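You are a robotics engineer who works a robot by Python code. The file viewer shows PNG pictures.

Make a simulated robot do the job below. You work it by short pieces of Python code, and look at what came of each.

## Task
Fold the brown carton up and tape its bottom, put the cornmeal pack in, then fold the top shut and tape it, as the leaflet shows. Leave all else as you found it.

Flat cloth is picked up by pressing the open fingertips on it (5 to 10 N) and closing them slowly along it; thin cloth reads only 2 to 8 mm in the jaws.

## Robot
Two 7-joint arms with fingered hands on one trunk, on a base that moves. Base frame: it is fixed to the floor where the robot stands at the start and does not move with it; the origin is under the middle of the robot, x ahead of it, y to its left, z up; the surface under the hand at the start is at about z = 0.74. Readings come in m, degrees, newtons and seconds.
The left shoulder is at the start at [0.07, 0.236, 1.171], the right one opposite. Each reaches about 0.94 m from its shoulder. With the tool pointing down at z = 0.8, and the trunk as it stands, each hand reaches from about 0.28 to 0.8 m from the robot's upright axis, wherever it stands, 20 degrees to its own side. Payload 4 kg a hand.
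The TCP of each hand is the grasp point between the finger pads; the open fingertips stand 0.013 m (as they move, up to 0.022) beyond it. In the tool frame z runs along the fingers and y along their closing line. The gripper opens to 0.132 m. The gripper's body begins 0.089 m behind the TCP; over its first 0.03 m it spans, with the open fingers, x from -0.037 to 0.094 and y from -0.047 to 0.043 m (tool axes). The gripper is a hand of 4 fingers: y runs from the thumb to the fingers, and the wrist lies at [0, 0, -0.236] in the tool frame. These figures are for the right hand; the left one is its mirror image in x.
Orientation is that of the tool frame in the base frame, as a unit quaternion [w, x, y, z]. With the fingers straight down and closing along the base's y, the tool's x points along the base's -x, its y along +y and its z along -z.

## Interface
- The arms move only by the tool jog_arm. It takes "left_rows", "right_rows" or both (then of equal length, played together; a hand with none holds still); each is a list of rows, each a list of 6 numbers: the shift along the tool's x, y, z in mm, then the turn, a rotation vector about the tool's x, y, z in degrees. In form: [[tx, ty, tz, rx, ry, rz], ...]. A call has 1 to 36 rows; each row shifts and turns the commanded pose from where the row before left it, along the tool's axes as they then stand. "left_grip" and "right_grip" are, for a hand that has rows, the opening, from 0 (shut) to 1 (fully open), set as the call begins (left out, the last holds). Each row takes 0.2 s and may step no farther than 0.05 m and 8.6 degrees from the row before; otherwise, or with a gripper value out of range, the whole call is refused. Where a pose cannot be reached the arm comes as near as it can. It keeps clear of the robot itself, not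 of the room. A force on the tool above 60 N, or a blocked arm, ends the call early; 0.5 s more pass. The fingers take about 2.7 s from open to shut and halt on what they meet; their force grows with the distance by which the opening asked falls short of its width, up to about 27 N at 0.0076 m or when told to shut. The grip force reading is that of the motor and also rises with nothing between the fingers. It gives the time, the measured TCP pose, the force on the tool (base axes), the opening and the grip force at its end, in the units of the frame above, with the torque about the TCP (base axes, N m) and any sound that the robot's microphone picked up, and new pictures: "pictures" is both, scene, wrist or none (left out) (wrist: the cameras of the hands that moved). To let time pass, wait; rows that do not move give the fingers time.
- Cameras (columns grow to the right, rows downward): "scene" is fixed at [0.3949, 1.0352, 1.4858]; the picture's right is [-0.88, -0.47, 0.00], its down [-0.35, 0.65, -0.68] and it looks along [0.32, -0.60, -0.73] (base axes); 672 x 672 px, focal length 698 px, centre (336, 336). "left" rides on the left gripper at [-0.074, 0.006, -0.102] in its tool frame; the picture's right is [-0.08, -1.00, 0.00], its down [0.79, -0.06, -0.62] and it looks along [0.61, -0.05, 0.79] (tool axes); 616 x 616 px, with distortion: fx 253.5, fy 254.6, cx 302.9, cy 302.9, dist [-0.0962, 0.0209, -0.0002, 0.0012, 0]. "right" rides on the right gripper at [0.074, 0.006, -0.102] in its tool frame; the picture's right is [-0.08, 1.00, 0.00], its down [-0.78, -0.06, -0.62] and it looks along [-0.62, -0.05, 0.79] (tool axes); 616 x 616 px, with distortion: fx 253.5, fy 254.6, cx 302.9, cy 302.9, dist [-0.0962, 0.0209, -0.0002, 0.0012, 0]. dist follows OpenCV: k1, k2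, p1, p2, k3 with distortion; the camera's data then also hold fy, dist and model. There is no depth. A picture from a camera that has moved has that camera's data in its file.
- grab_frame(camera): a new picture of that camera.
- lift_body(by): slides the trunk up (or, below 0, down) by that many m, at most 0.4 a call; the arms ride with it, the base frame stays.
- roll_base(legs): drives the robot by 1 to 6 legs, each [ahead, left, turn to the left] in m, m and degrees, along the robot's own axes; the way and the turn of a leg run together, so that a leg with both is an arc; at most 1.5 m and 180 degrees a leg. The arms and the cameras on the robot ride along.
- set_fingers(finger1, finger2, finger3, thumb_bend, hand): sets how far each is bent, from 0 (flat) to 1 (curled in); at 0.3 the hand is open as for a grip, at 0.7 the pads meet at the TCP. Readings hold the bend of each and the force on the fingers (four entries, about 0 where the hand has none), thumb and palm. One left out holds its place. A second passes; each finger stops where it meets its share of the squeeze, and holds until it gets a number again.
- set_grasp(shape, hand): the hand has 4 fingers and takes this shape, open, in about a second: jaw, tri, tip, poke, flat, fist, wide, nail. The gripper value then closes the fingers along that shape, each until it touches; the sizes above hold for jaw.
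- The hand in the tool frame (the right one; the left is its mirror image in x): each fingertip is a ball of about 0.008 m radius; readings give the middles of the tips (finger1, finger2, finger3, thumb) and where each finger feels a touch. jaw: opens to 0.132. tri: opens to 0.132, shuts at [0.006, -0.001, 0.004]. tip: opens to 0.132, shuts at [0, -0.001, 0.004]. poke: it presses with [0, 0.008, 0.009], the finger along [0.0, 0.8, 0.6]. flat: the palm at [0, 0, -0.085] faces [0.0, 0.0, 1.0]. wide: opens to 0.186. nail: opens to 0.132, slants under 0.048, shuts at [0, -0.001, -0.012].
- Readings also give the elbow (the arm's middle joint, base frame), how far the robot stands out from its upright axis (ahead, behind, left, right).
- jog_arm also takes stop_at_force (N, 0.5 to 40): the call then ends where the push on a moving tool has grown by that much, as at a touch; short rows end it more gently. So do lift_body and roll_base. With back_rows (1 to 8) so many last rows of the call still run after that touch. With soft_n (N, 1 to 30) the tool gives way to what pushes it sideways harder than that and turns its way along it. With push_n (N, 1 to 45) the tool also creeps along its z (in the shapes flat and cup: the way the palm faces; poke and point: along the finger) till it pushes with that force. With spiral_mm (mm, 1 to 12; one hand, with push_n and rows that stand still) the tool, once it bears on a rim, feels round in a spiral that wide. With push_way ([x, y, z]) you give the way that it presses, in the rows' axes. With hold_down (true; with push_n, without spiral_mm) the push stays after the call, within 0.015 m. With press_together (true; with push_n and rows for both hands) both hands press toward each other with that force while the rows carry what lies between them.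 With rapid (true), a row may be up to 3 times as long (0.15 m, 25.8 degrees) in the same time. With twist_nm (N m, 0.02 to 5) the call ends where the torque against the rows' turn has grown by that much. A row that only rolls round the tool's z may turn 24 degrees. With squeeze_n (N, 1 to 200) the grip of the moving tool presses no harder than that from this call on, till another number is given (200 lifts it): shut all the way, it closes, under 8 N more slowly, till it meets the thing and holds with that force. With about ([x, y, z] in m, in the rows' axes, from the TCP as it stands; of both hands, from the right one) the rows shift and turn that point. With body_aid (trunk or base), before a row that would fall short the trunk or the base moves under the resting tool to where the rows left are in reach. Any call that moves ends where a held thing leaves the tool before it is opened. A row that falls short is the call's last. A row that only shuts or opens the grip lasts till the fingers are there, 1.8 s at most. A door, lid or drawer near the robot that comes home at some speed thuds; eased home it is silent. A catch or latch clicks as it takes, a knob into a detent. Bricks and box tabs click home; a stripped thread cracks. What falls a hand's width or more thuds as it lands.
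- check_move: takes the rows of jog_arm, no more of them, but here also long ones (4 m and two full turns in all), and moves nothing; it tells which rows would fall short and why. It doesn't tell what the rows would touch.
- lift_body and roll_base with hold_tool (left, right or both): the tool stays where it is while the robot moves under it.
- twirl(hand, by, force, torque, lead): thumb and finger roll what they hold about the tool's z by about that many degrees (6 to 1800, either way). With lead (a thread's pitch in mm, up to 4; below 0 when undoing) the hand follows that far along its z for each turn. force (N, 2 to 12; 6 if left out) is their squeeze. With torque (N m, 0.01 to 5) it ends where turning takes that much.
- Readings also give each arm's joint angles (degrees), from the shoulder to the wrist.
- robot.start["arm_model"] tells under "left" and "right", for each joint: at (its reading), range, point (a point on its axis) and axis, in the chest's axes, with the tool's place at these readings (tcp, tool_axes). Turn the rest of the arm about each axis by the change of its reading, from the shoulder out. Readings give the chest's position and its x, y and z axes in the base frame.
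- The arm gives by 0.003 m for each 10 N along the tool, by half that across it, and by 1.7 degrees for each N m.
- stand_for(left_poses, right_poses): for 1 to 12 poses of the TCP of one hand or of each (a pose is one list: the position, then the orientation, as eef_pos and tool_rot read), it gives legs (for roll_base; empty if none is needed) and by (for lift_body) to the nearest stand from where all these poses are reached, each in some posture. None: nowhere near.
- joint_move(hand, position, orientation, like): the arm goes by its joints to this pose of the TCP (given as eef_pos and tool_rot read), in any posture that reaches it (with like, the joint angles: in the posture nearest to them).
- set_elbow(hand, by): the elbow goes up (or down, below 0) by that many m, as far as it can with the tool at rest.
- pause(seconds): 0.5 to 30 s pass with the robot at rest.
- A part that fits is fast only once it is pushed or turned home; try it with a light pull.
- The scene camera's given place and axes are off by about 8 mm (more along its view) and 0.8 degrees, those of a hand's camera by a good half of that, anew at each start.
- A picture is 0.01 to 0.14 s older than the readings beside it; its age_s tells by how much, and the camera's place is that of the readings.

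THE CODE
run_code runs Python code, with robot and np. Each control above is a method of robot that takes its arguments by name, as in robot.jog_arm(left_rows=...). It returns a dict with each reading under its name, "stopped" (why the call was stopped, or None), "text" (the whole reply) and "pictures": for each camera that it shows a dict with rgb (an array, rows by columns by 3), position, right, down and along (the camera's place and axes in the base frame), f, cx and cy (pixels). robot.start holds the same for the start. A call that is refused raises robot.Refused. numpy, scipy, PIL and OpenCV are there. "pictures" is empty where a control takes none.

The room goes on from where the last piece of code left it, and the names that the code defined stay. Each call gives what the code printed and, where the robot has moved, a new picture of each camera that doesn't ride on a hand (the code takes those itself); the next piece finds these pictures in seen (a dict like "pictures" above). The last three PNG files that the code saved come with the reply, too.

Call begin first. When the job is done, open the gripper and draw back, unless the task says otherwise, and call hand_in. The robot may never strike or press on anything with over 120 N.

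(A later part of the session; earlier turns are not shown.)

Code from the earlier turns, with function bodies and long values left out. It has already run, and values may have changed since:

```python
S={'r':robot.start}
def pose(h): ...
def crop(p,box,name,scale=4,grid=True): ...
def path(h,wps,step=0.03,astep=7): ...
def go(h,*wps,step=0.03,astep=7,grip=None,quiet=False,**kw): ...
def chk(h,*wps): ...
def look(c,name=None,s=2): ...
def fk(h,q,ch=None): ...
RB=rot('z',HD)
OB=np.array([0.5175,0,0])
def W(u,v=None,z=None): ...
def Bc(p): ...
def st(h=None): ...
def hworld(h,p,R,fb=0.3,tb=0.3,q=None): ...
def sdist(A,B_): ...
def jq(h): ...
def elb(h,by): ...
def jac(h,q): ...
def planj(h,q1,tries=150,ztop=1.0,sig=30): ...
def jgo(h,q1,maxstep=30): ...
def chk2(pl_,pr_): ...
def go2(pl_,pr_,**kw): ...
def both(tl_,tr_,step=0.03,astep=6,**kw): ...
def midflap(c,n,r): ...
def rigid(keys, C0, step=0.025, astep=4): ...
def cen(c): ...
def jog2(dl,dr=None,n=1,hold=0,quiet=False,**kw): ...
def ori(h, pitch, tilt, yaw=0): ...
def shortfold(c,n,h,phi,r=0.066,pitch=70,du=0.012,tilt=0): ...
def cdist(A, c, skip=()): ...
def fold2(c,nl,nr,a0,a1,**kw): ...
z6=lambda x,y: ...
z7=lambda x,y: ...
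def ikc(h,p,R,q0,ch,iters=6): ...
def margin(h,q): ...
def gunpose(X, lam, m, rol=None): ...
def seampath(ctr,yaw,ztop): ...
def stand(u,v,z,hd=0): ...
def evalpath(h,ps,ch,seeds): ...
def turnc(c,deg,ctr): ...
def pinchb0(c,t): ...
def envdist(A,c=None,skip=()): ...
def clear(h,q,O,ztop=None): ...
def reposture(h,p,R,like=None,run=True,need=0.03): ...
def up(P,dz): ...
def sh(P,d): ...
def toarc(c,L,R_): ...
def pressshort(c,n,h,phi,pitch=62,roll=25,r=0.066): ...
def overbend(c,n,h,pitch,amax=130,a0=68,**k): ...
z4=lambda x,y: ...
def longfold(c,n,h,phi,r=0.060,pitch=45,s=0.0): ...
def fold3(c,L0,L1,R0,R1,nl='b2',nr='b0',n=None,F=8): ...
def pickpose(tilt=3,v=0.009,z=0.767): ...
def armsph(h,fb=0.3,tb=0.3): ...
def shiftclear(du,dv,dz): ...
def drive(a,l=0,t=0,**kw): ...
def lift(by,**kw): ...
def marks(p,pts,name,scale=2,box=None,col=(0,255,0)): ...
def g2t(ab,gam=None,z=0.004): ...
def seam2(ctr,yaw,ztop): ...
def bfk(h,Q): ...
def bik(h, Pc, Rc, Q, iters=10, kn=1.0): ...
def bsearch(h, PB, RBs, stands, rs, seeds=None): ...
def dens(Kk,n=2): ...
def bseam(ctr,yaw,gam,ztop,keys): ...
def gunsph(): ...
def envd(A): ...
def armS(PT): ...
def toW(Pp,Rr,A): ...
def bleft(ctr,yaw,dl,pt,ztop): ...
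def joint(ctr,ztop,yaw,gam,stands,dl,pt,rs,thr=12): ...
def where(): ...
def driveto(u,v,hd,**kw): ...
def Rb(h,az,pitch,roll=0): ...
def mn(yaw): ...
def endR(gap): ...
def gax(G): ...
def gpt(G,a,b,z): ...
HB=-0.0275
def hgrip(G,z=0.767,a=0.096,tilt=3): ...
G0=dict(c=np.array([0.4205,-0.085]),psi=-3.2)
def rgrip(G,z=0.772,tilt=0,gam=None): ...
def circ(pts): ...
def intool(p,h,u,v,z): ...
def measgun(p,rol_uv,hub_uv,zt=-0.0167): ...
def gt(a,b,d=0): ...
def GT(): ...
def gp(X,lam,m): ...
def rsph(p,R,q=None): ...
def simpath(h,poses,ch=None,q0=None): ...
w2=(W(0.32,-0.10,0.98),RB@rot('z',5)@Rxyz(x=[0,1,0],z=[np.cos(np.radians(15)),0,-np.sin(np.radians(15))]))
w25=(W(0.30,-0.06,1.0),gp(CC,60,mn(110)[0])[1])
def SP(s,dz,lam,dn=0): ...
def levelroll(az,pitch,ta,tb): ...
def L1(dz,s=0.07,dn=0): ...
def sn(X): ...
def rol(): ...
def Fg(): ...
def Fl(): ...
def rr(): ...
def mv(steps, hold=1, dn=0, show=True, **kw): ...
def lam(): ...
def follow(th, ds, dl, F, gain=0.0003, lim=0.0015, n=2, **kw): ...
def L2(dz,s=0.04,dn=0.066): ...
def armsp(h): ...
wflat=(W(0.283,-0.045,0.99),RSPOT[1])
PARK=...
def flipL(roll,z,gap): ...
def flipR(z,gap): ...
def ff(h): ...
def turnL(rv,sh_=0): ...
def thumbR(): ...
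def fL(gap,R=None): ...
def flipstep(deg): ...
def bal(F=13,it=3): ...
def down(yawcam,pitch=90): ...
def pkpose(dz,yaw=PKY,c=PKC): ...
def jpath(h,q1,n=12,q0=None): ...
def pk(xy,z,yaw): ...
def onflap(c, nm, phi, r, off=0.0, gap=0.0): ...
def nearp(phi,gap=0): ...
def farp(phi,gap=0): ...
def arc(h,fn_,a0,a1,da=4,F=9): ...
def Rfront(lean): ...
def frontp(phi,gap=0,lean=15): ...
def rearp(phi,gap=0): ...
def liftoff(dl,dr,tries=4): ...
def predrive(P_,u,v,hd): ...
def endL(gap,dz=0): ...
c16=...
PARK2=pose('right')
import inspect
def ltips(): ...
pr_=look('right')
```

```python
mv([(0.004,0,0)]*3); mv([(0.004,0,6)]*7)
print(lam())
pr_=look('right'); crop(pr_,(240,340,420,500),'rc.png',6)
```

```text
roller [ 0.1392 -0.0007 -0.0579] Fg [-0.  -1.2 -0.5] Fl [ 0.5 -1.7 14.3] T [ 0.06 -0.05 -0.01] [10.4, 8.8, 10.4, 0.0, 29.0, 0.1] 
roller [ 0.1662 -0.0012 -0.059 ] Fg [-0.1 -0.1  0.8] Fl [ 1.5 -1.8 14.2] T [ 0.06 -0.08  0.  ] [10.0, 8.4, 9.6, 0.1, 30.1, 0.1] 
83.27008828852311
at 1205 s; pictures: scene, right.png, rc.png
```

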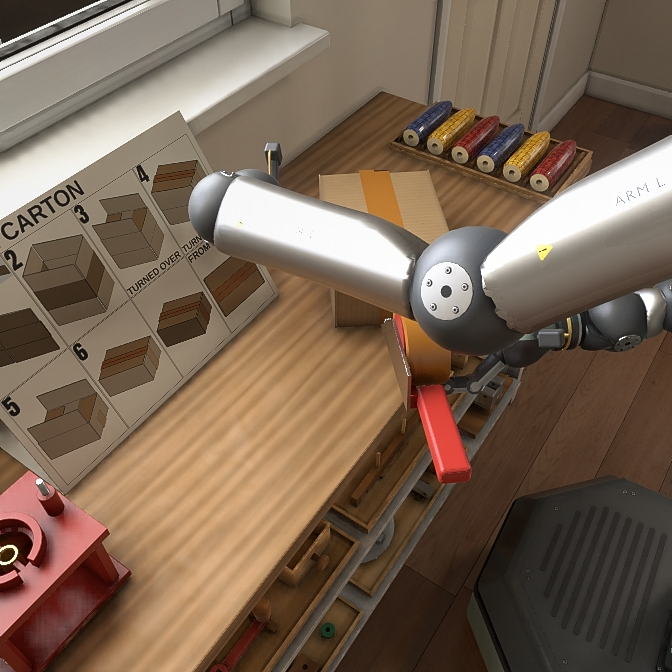

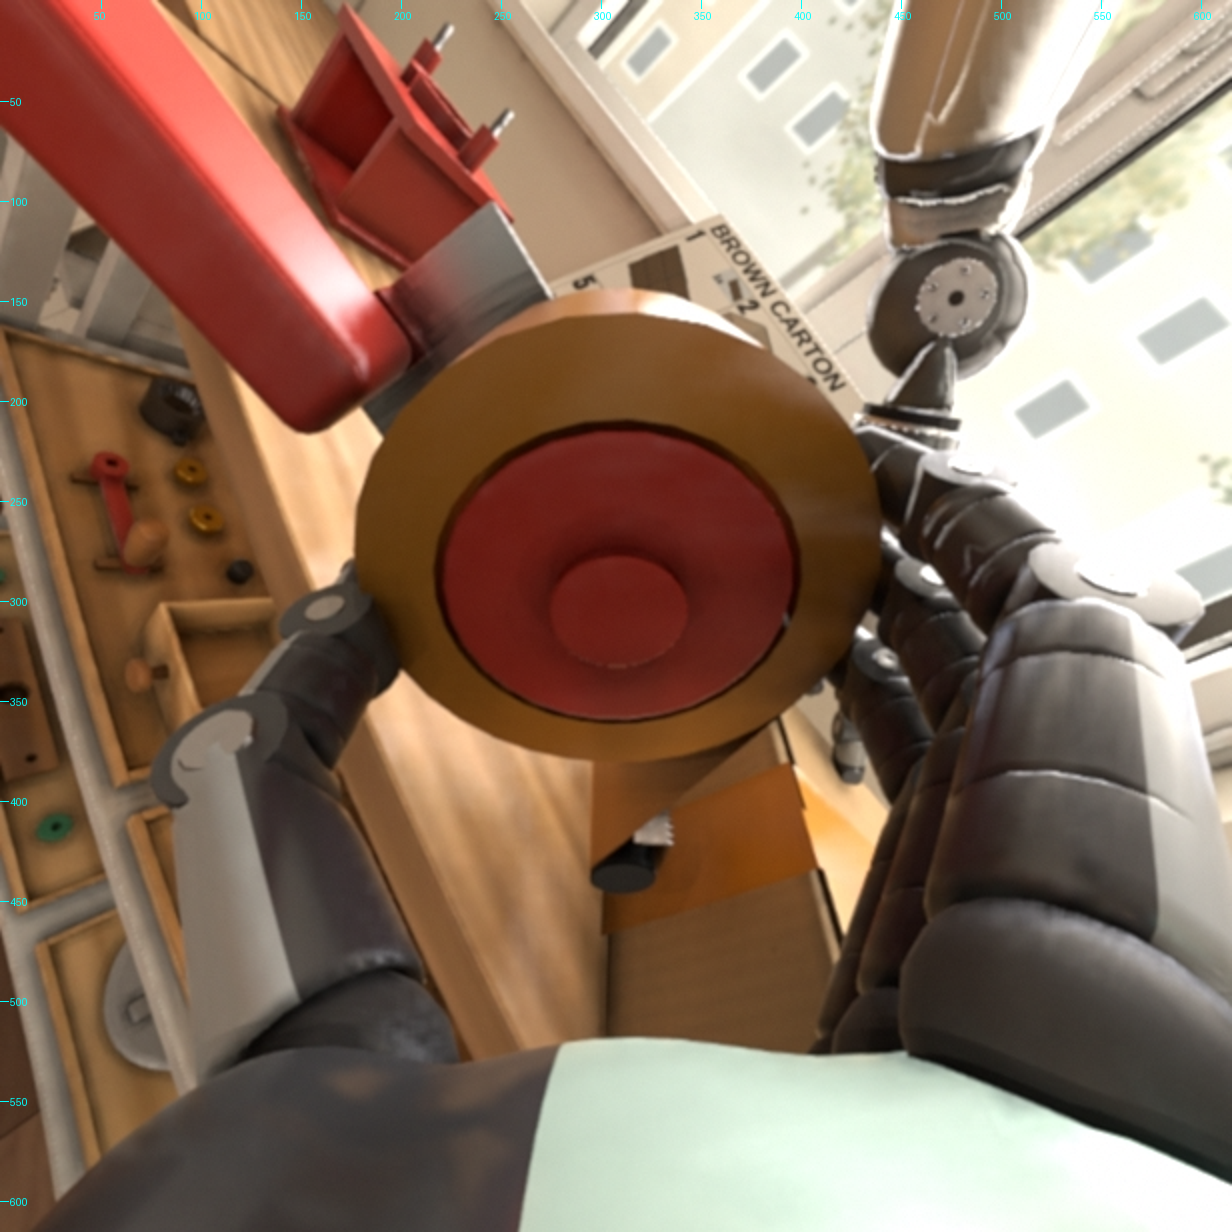

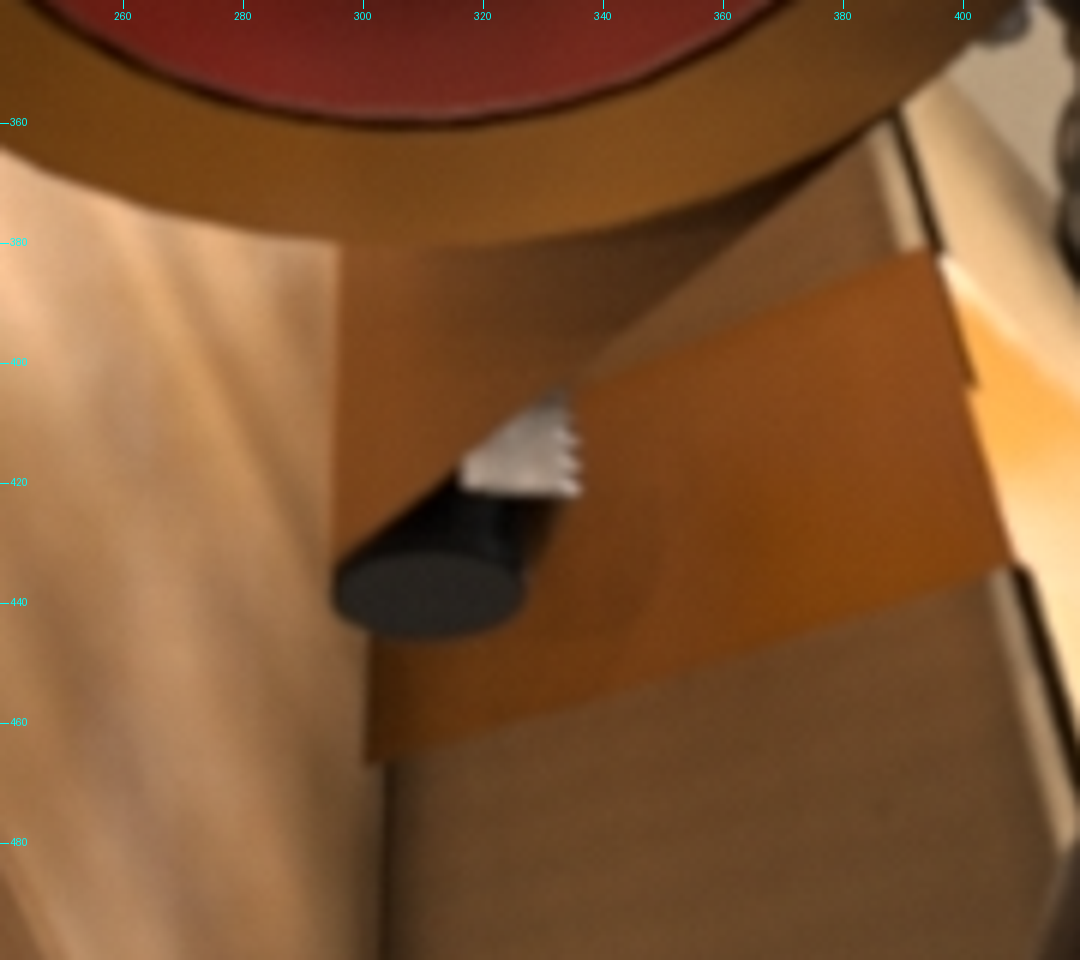

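```python
t=sh(pose('left'),[-0.01,0,0.06])
for i in range(4):
    go('left',t,step=0.01,quiet=True); rr()
    if not S['r']['stopped']: break
P=(W(np.array([0.16,0.62,1.06])),Rb('left',-68,40))
poses=path('left',[sh(pose('left'),[-0.04,0.0,0.08]),P],0.025,5); qs=simpath('left',poses); B=rsph(*pose('right'),jq('right'))
ok=True
for (p,R),(q,mg) in zip(poses,qs):
    A=np.vstack([hworld('left',p,R,0.7,0.3,q),armS((fk('left',q)[2]-OB)@RB)]); e=envdist(A); d=sdist(A,B); print(e,d,round(float(mg))); ok&=e[0]>0.03 and d[0]>0.04
if ok: go('left',sh(pose('left'),[-0.04,0.0,0.08]),P,step=0.025,astep=5)
pl_=look('left')
```

```text
off by 0.0081 2.0
roller [ 0.1678  0.     -0.0584] Fg [1.4 0.3 0.2] Fl [-0.7  0.3 -0.9] T [ 0.09 -0.07 -0.05] [10.1, 8.3, 9.6, 0.0, 30.1, 0.0] 
(0.088, 'leaflet', 21) (0.148, 27, 63) 19
(0.106, 'leaflet', 21) (0.147, 31, 18) 21
(0.125, 'leaflet', 21) (0.148, 30, 18) 22
(0.143, 'leaflet', 21) (0.151, 30, 18) 23
(0.151, 'leaflet', 21) (0.143, 27, 18) 25
(0.158, 'leaflet', 21) (0.137, 27, 18) 26
(0.166, 'leaflet', 21) (0.134, 27, 59) 27
(0.173, 'leaflet', 21) (0.132, 27, 59) 27
(0.18, 'leaflet', 21) (0.133, 27, 59) 28
(0.188, 'leaflet', 21) (0.138, 27, 59) 28
(0.194, 'mill', 43) (0.147, 27, 59) 28
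(0.177, 'mill', 43) (0.158, 27, 59) 28
(0.161, 'mill', 43) (0.17, 27, 58) 27
(0.147, 'mill', 43) (0.183, 27, 58) 26
left B [0.1581 0.6194 1.0614] z [ 0.29 -0.71 -0.64] y [ 0.92  0.38 -0.  ] F [0.1 0.  0.2] w 0.0673 gf 0.0 ff [0.0, 0.1, 0.0, 0.1, 0.0, 0.0]
at 1210 s; pictures: scene, left.png
```

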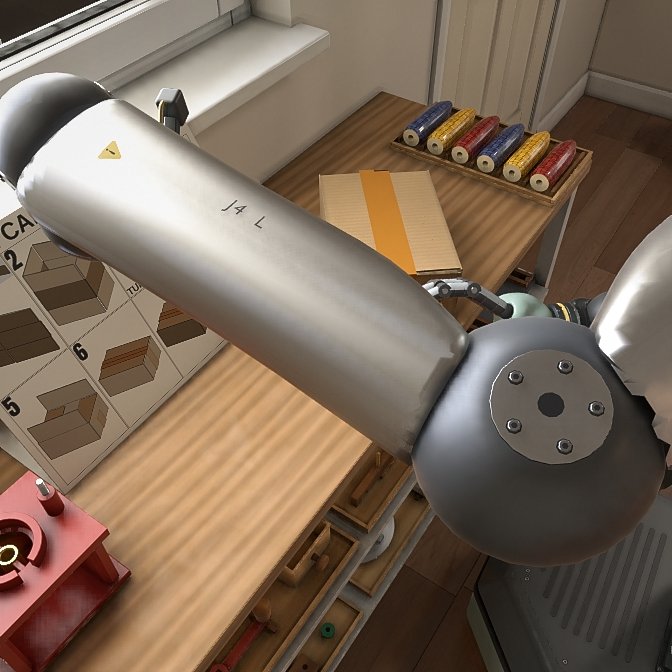

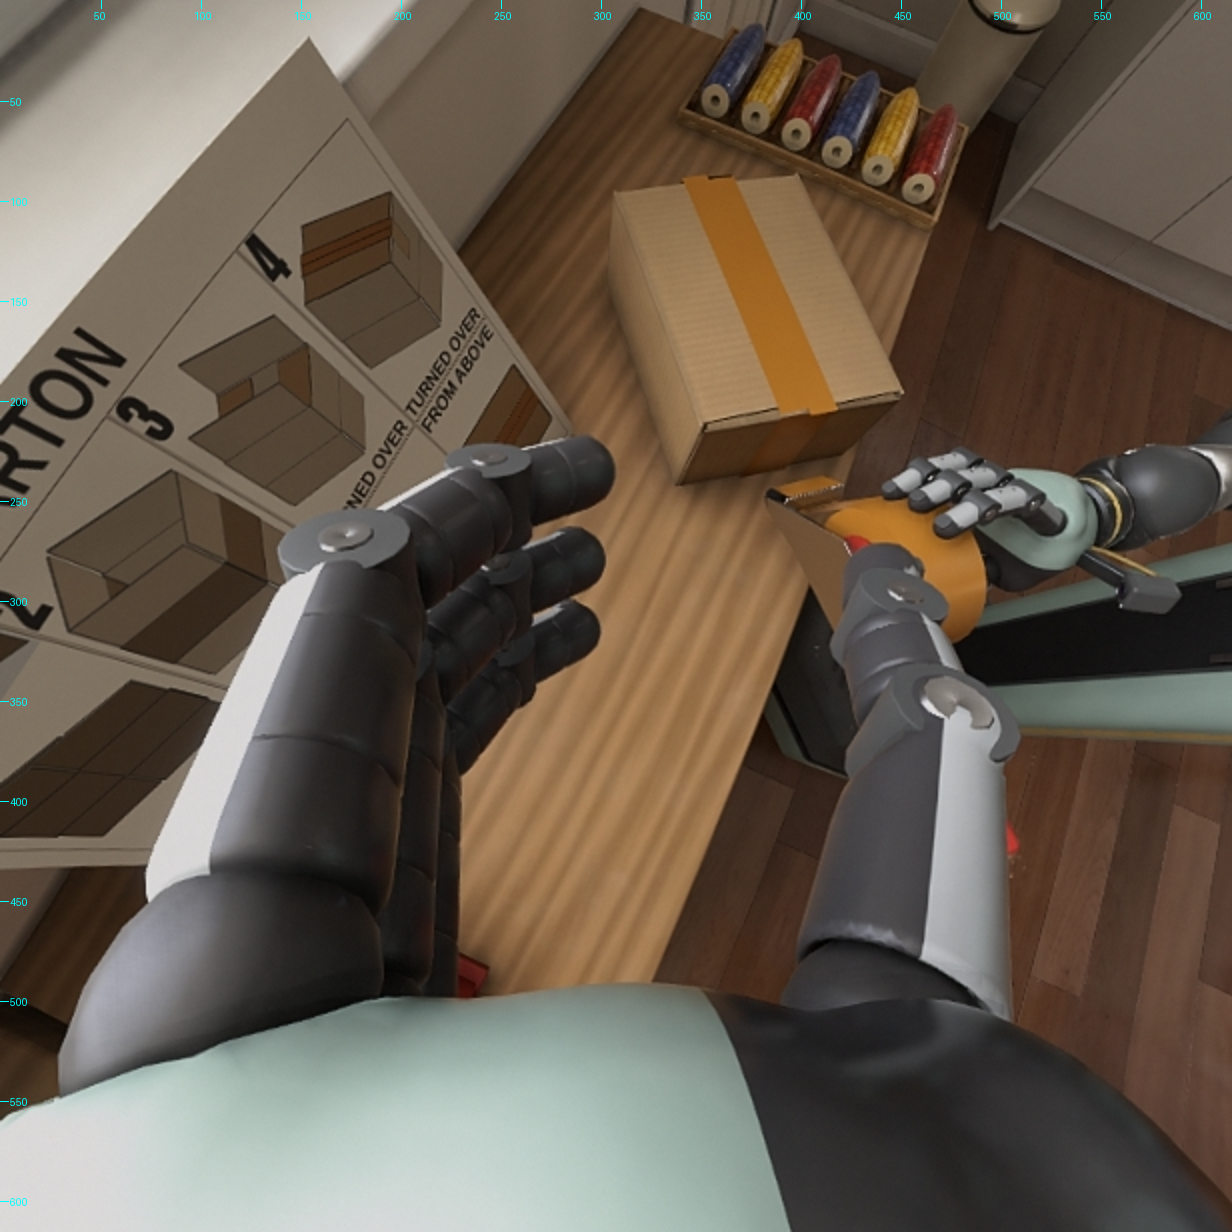

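```python
print('wflat' in globals(), Bc(wflat[0]), (RB.T@wflat[1]).round(2), Bc(PARK2[0]), (RB.T@PARK2[1]).round(2), Bc(PARK[0]))
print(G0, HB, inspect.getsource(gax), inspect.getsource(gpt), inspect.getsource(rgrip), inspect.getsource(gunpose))
wps=[SP(0.17,0.06,65),SP(-0.10,0.08,55,dn=-0.06),w25,w2,wflat]
poses=path('right',wps,0.03,7); qs=simpath('right',poses); AL=np.vstack([hworld('left',*pose('left'),0.7,0.3,jq('left')),armsp('left')])
for (p,R),(q,mg) in list(zip(poses,qs))[::2]:
    A=rsph(p,R,q); print(Bc(p),envdist(A,c16),sdist(A,AL)[0],q.round(0),round(float(mg)))
chk('right',*wps);
```

```text
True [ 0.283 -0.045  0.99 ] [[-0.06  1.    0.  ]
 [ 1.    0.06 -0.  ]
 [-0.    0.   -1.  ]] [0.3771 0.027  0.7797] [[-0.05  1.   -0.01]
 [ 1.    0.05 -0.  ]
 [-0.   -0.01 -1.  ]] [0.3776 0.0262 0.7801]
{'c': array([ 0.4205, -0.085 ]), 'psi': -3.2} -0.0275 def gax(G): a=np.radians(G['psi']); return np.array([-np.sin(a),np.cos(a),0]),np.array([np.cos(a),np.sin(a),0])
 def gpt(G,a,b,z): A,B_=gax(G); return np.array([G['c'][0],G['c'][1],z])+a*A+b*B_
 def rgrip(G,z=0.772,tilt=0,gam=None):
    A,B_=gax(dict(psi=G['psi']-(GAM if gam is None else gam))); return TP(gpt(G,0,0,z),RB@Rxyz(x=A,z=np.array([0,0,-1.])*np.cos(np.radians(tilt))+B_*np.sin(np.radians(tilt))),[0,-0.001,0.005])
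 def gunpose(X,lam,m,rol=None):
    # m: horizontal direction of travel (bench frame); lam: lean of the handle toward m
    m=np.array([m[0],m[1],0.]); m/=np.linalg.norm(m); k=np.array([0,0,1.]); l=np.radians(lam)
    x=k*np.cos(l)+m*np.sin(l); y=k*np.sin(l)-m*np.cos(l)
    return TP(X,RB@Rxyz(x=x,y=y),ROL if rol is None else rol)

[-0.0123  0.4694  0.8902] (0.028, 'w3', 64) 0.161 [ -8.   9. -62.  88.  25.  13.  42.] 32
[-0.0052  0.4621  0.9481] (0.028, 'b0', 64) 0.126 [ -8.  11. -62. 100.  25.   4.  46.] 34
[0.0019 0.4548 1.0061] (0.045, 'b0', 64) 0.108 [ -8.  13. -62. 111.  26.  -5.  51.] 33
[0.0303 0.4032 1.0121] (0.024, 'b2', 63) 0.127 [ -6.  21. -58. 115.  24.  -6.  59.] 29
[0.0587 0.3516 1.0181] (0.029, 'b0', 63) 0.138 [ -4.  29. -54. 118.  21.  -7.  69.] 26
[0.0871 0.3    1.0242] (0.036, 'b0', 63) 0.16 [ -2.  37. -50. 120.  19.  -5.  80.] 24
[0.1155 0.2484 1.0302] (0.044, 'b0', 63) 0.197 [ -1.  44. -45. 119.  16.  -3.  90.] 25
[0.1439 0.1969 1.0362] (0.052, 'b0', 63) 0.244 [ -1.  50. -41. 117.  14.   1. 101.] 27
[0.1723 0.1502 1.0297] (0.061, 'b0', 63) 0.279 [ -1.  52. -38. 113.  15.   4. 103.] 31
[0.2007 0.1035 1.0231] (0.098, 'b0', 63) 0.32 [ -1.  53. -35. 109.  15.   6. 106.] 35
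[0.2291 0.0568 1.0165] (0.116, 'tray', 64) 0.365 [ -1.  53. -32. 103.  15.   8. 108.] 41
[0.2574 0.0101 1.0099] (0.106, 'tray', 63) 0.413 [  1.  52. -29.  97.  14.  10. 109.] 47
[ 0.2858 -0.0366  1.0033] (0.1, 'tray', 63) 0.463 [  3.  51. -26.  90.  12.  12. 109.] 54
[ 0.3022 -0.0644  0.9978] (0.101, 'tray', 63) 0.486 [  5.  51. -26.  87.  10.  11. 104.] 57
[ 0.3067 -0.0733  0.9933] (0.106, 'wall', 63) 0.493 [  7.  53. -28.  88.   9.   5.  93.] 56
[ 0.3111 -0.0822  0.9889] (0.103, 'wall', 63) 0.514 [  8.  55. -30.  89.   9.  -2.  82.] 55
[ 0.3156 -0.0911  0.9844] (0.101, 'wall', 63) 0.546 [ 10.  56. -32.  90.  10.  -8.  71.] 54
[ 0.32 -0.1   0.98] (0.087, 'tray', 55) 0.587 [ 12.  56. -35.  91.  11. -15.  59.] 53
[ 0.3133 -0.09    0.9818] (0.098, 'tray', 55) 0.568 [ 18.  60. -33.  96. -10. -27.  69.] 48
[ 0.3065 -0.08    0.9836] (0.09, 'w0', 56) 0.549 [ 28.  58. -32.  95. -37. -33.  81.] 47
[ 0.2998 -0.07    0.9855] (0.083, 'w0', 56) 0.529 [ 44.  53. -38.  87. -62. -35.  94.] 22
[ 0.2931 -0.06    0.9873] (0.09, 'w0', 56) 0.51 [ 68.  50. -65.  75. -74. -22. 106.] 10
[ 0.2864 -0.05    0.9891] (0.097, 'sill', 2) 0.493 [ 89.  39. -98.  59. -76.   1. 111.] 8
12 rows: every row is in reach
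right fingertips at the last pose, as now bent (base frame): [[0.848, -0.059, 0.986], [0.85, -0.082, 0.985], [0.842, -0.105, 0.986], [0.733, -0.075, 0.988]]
at 1210 s; pictures: scene
```

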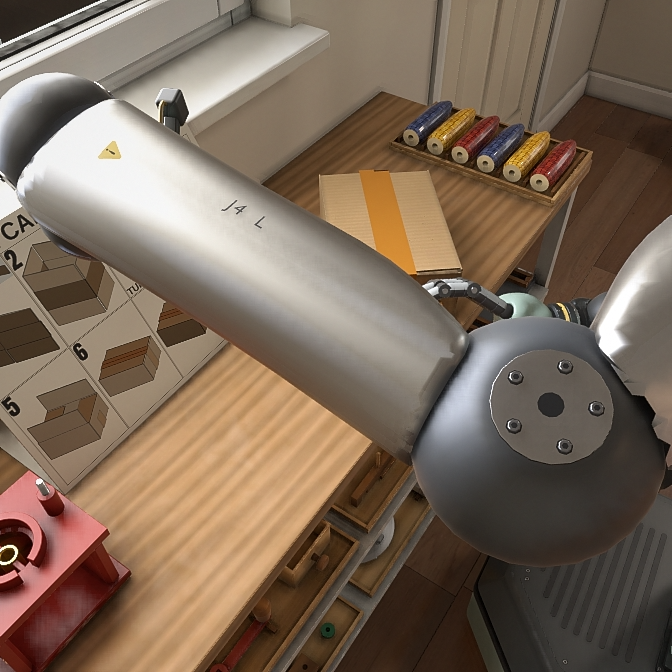

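```python
go('right',SP(0.17,0.06,65),SP(-0.10,0.08,55,dn=-0.06),SP(-0.22,0.07,30,dn=-0.07),step=0.025,astep=6)
rr(); print(jq('right'))
pr_=look('right'); crop(pr_,(180,340,360,520),'rc.png',6)
```

```text
right B [0.2476 0.0603 1.0373] z [ 0.76  0.65 -0.01] y [ 0.65 -0.76  0.02] F [ 0.2 -0.2 -3.7] w 0.0931 gf 27.2 ff [10.8, 8.9, 10.9, 0.0, 29.2, 0.1]
roller [-0.2209 -0.0708  0.0705] Fg [-0.3  0.1  0.6] Fl [0.2 0.  0.6] T [ 0.04 -0.07 -0.03] [10.8, 8.9, 10.9, 0.0, 29.2, 0.1] 
[  2.3  51.  -20.8  98.1  -5.7  18.2 134.8]
at 1217 s; pictures: scene, right.png, rc.png
```

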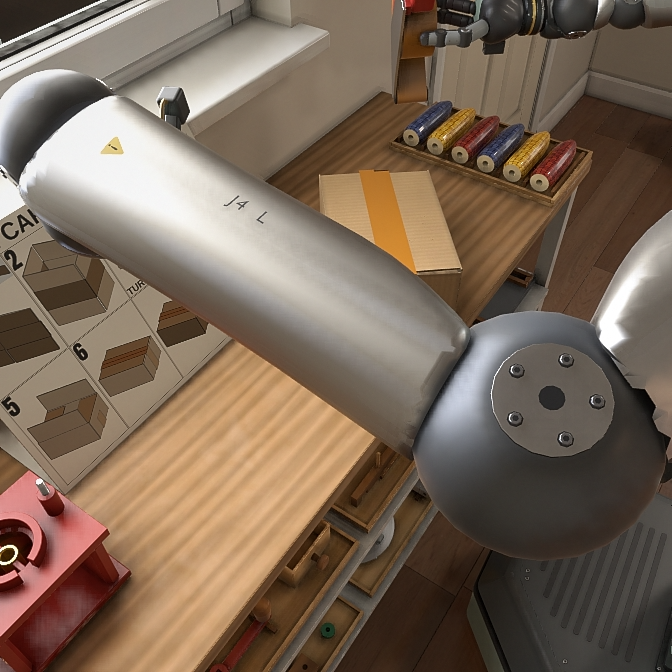

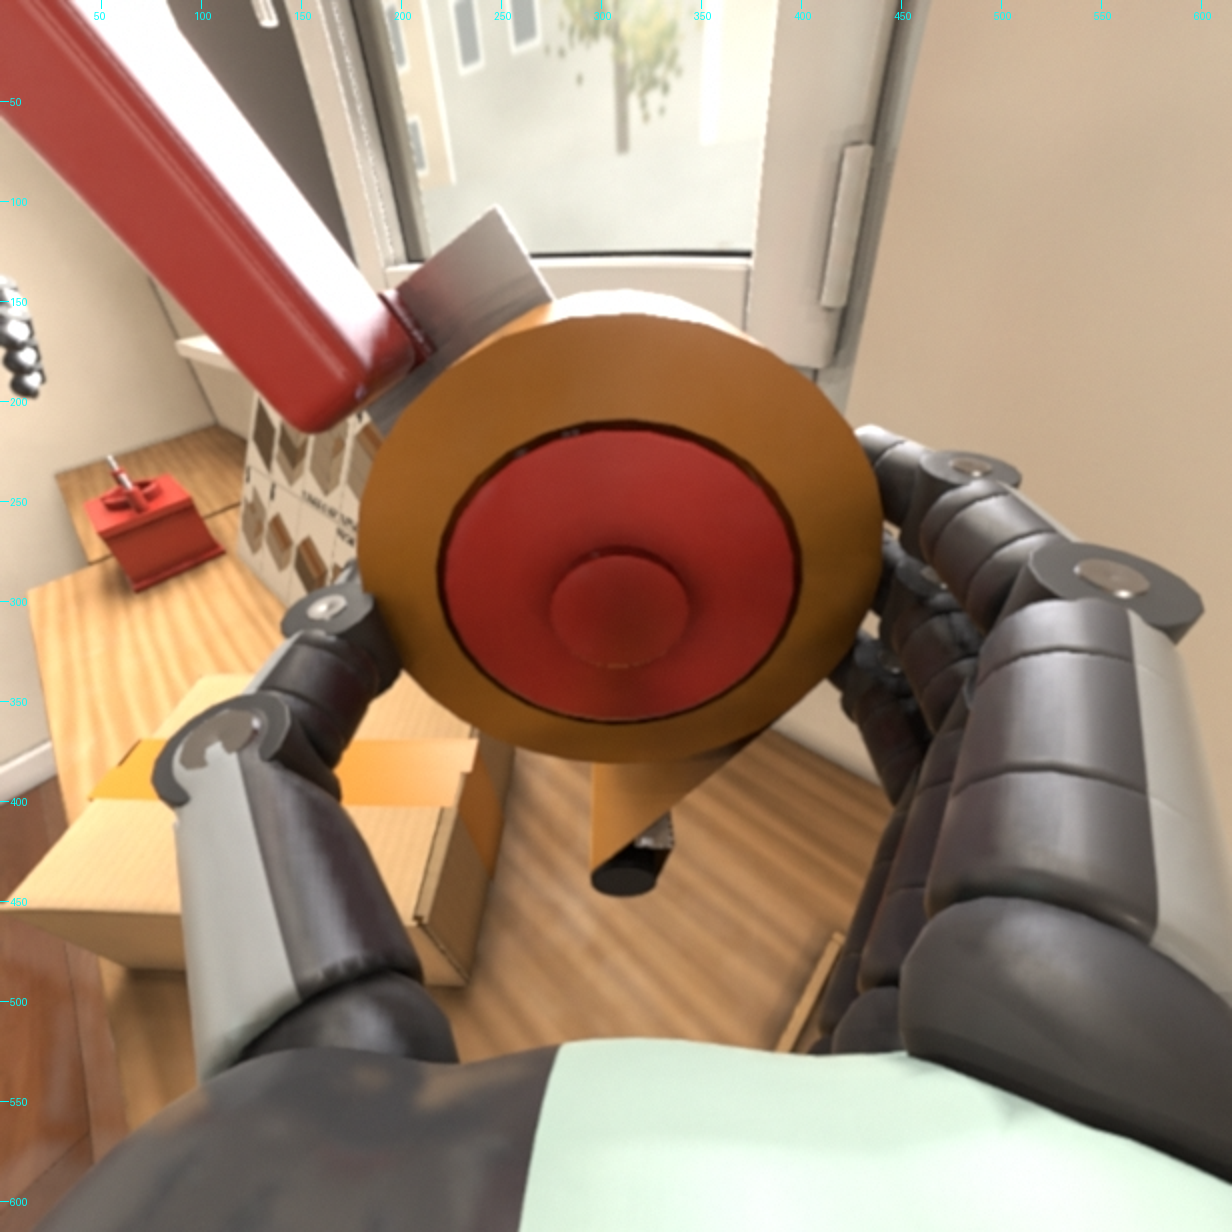

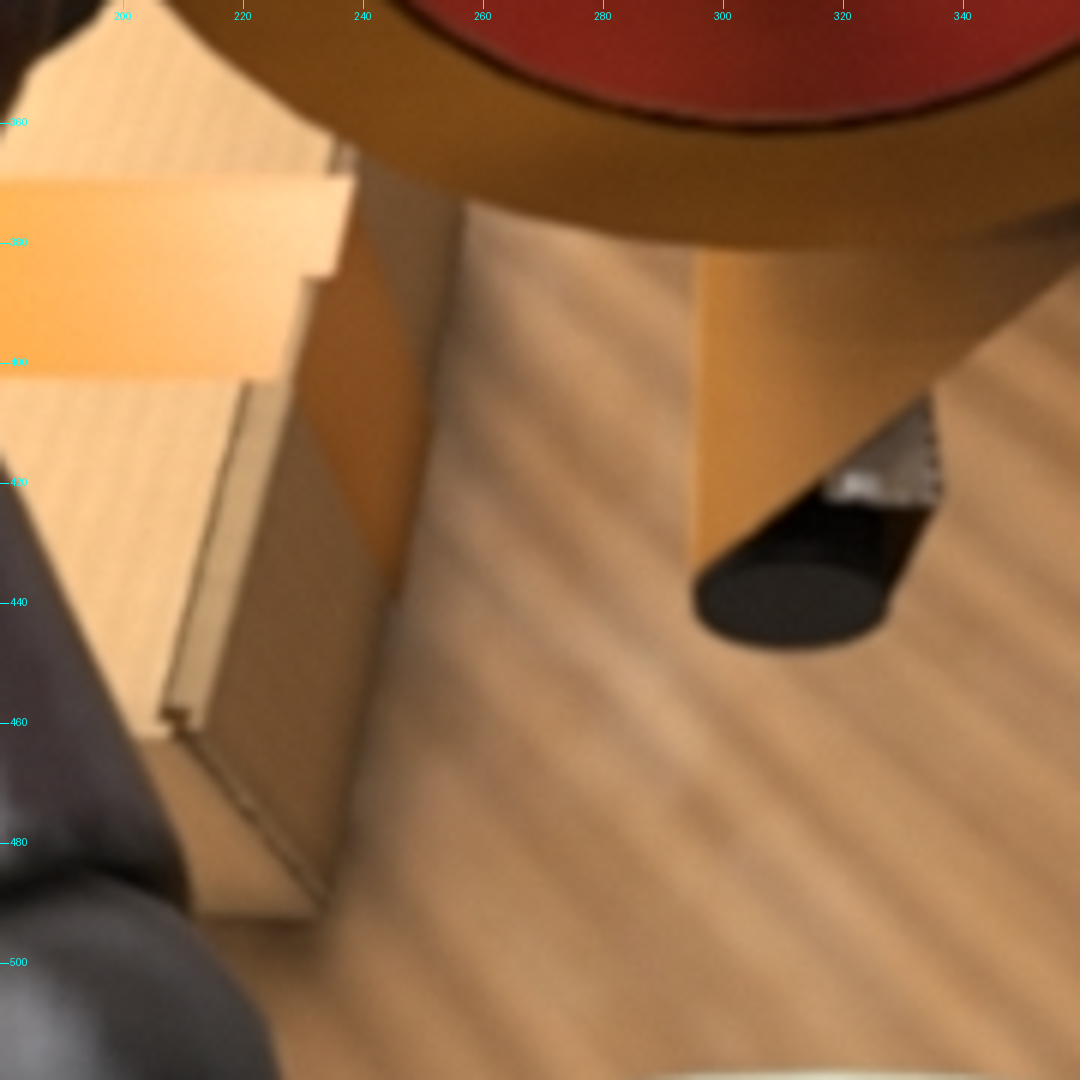

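```python
wf=sh(wflat,[-0.02,0,0])
wps=[w25,w2,wf]
poses=path('right',wps,0.025,6); qs=simpath('right',poses)
ds=[envdist(rsph(p,R,q),c16) for (p,R),(q,mg) in zip(poses,qs)]; print(min(ds,key=lambda t:t[0]))
chk('right',*wps)
go('right',*wps,step=0.025,astep=6); print(jq('right'))
P=(W(np.array([0.02,0.52,1.14])),Rb('left',-55,35)); chk('left',P)
go('left',P,step=0.025,astep=5); print(jq('left'))
where()
pl_=look('left'); pr_=look('right')
```

```text
(0.08, 'w0', 56)
8 rows: every row is in reach
right fingertips at the last pose, as now bent (base frame): [[0.828, -0.056, 0.985], [0.831, -0.079, 0.984], [0.824, -0.102, 0.985], [0.714, -0.072, 0.986]]
right B [ 0.2635 -0.046   0.9906] z [ 0.01  0.   -1.  ] y [1.   0.06 0.01] F [-0.  -0.5 -3.9] w 0.0928 gf 27.0 ff [11.0, 9.0, 10.3, 0.0, 28.6, 0.0]
[ 87.5  37.7 -93.6  56.4 -84.1   1.1 109.4]
2 rows: every row is in reach
left fingertips at the last pose, as now bent (base frame): [[0.613, 0.504, 1.155], [0.607, 0.515, 1.136], [0.601, 0.527, 1.117], [0.537, 0.478, 1.136]]
left B [0.0199 0.521  1.1395] z [ 0.47 -0.67 -0.57] y [0.82 0.58 0.  ] F [ 0.1 -0.1  0.2] w 0.0673 gf 0.1 ff [0.1, 0.0, 0.1, 0.0, 0.0, 0.0]
[ 20.7 103.9 -35.5 137.9 -17.4  13.4 168.2]
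base at [-0.406  0.278] hd 3.7 chest z 1.3451
at 1226 s; pictures: scene, left.png, right.png
```

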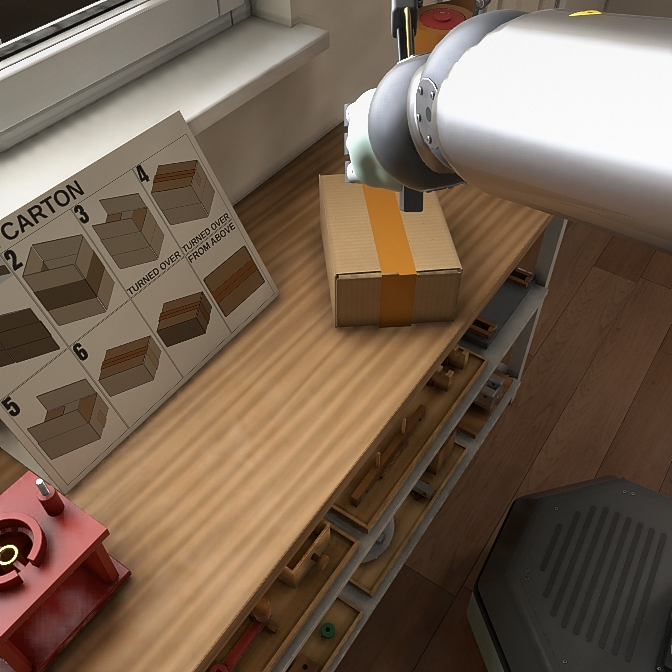

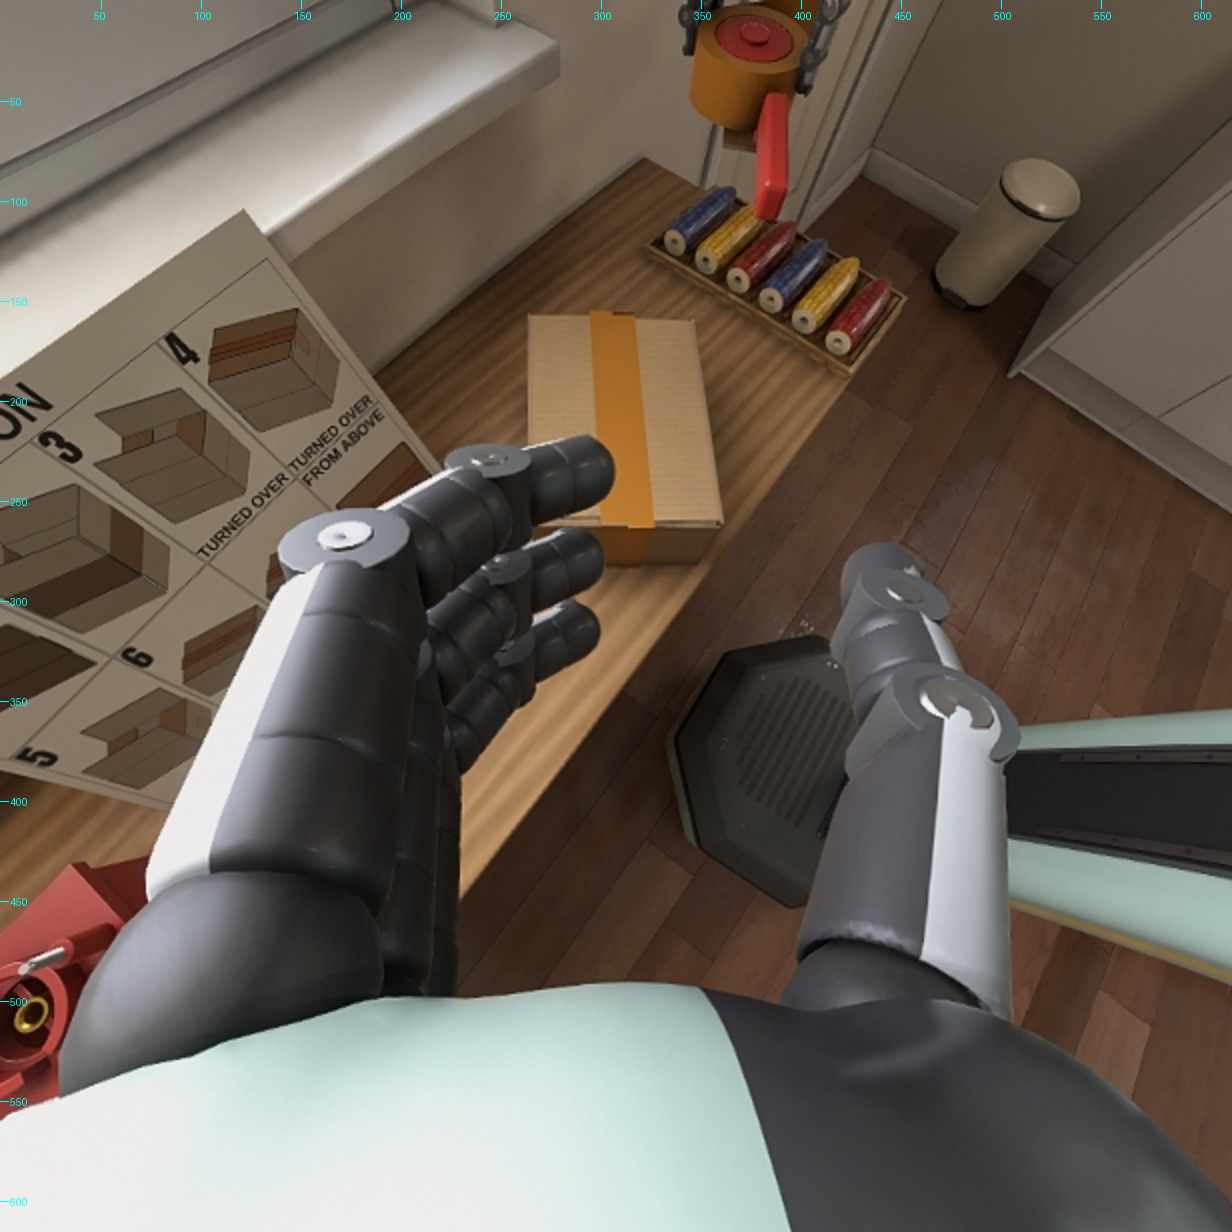

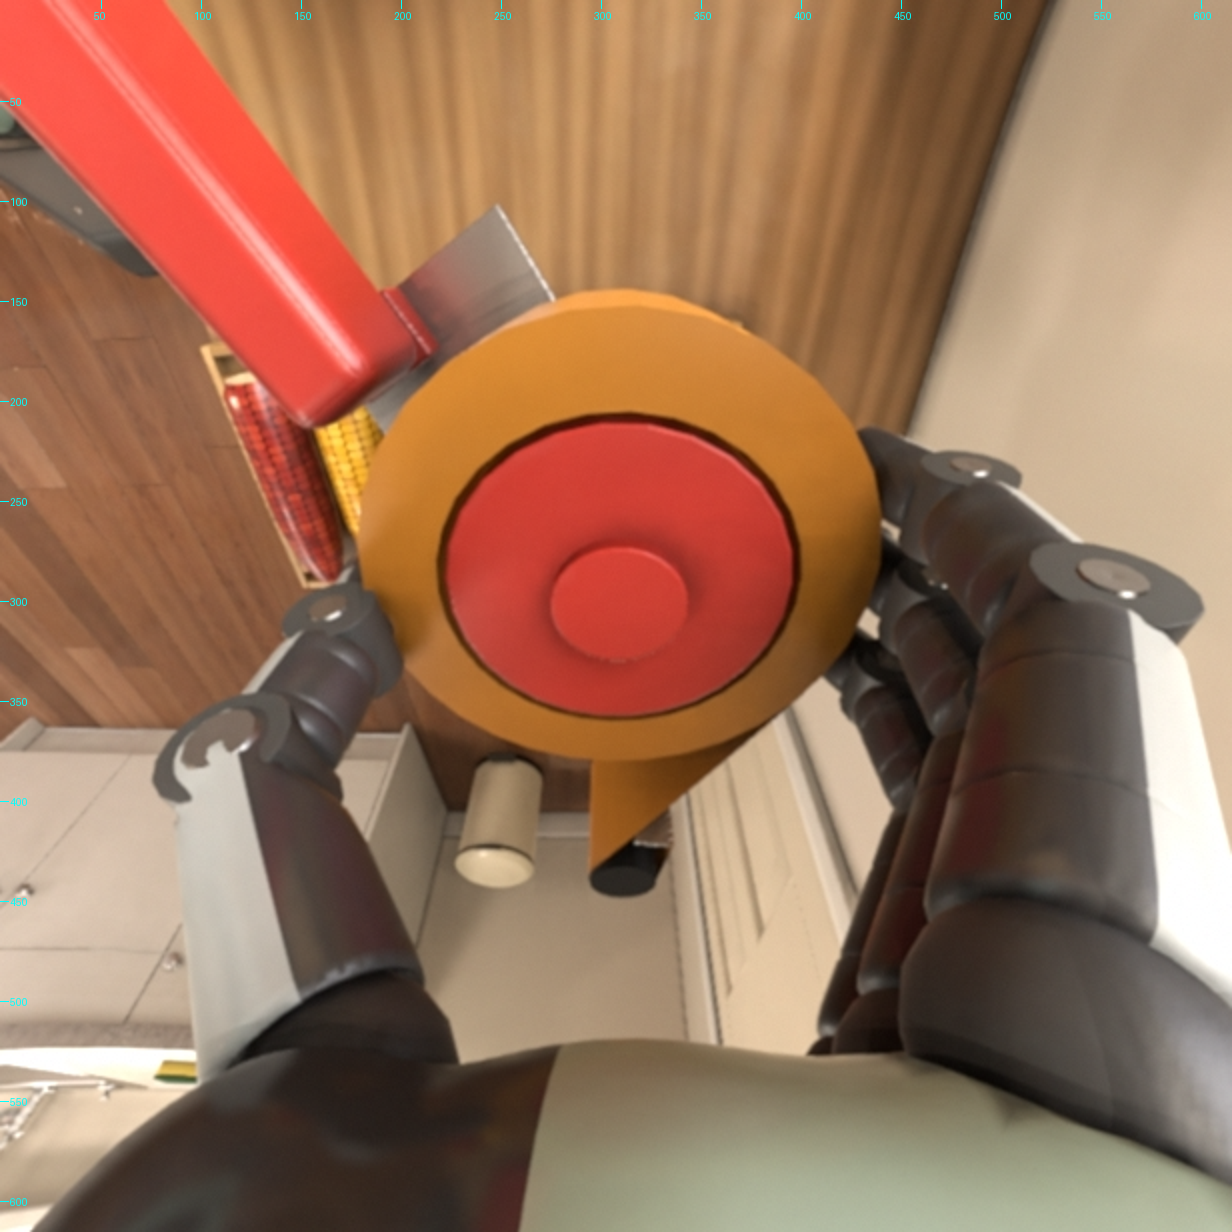

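```python
P=predrive(pose('right'),-0.337,0.273,3.1); print(Bc(P[0]),envdist(rsph(*P),c16),envdist(rsph(*up(P,-0.075)),c16))
driveto(-0.337,0.273,3.1)
lift(-0.075); st()
via=(W(np.array([0.365,-0.02,0.85])),PARK2[1]); pre=up(PARK2,0.045)
poses=path('right',[via,pre,up(PARK2,0.01)],0.015,4); qs=simpath('right',poses)
for (p,R),(q,mg) in zip(poses,qs):
    A=rsph(p,R,q); print(Bc(p),envdist(A,None,('bench',)),cdist(A,c16,()),round(float(mg)))
chk('right',via,pre,PARK2)
pl_=look('left'); pr_=look('right')
```

```text
base at [-0.406  0.278] hd 3.7 chest z 1.3451
[ 0.1981 -0.0344  0.9901] (0.141, 'b0', 49) (0.082, 'tray', 55)
base at [-0.406  0.278] hd 3.7 chest z 1.3451
base [-0.3382  0.2704  0.    ] -3.4
base at [-0.338  0.27 ] hd 3.2 chest z 1.345
chest [-0.3332  0.2692  1.2723]
left B [0.0916 0.5106 1.066 ] z [ 0.46 -0.68 -0.57] y [0.82 0.57 0.  ] F [-0.2 -0.8 -0.9] w 0.0673 gf 0.0 ff [0.0, 0.1, 0.0, 0.0, 0.2, 0.0]
right B [ 0.3274 -0.0586  0.9165] z [ 0.01  0.   -1.  ] y [1.   0.04 0.01] F [-0.1  0.4 -3.7] w 0.0928 gf 26.7 ff [11.1, 8.9, 10.3, 0.0, 28.6, 0.1]
[ 0.3336 -0.0522  0.9054] (0.065, 'sill', 41) (0.062, 'b1', 56) 8
[ 0.3399 -0.0457  0.8943] (0.055, 'sill', 41) (0.055, 'b1', 56) 15
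[ 0.3462 -0.0393  0.8832] (0.046, 'sill', 41) (0.049, 'w1', 56) 16
[ 0.3525 -0.0329  0.8722] (0.039, 'sill', 41) (0.045, 'w1', 56) 17
[ 0.3587 -0.0264  0.8611] (0.029, 'tray', 61) (0.043, 'b1', 56) 18
[ 0.365 -0.02   0.85 ] (0.018, 'tray', 61) (0.042, 'w1', 56) 18
[ 0.368  -0.0082  0.8437] (0.012, 'tray', 61) (0.034, 'w1', 56) 19
[0.3711 0.0035 0.8373] (0.006, 'tray', 61) (0.027, 'w1', 56) 19
[0.3741 0.0153 0.831 ] (0.003, 'sill', 37) (0.019, 'w1', 56) 17
[0.3771 0.027  0.8247] (-0.005, 'sill', 37) (0.012, 'w1', 56) 13
[0.3771 0.027  0.813 ] (-0.001, 'sill', 36) (0.012, 'w1', 56) 10
[0.3771 0.027  0.8014] (-0.001, 'tray', 61) (0.012, 'w1', 56) 7
[0.3771 0.027  0.7897] (-0.001, 'tray', 61) (0.012, 'w1', 56) 4
3 rows: every row is in reach
right fingertips at the last pose, as now bent (base frame): [[0.951, 0.003, 0.773], [0.953, -0.02, 0.772], [0.945, -0.043, 0.773], [0.837, -0.013, 0.775]]
at 1229 s; pictures: scene, left.png, right.png
```

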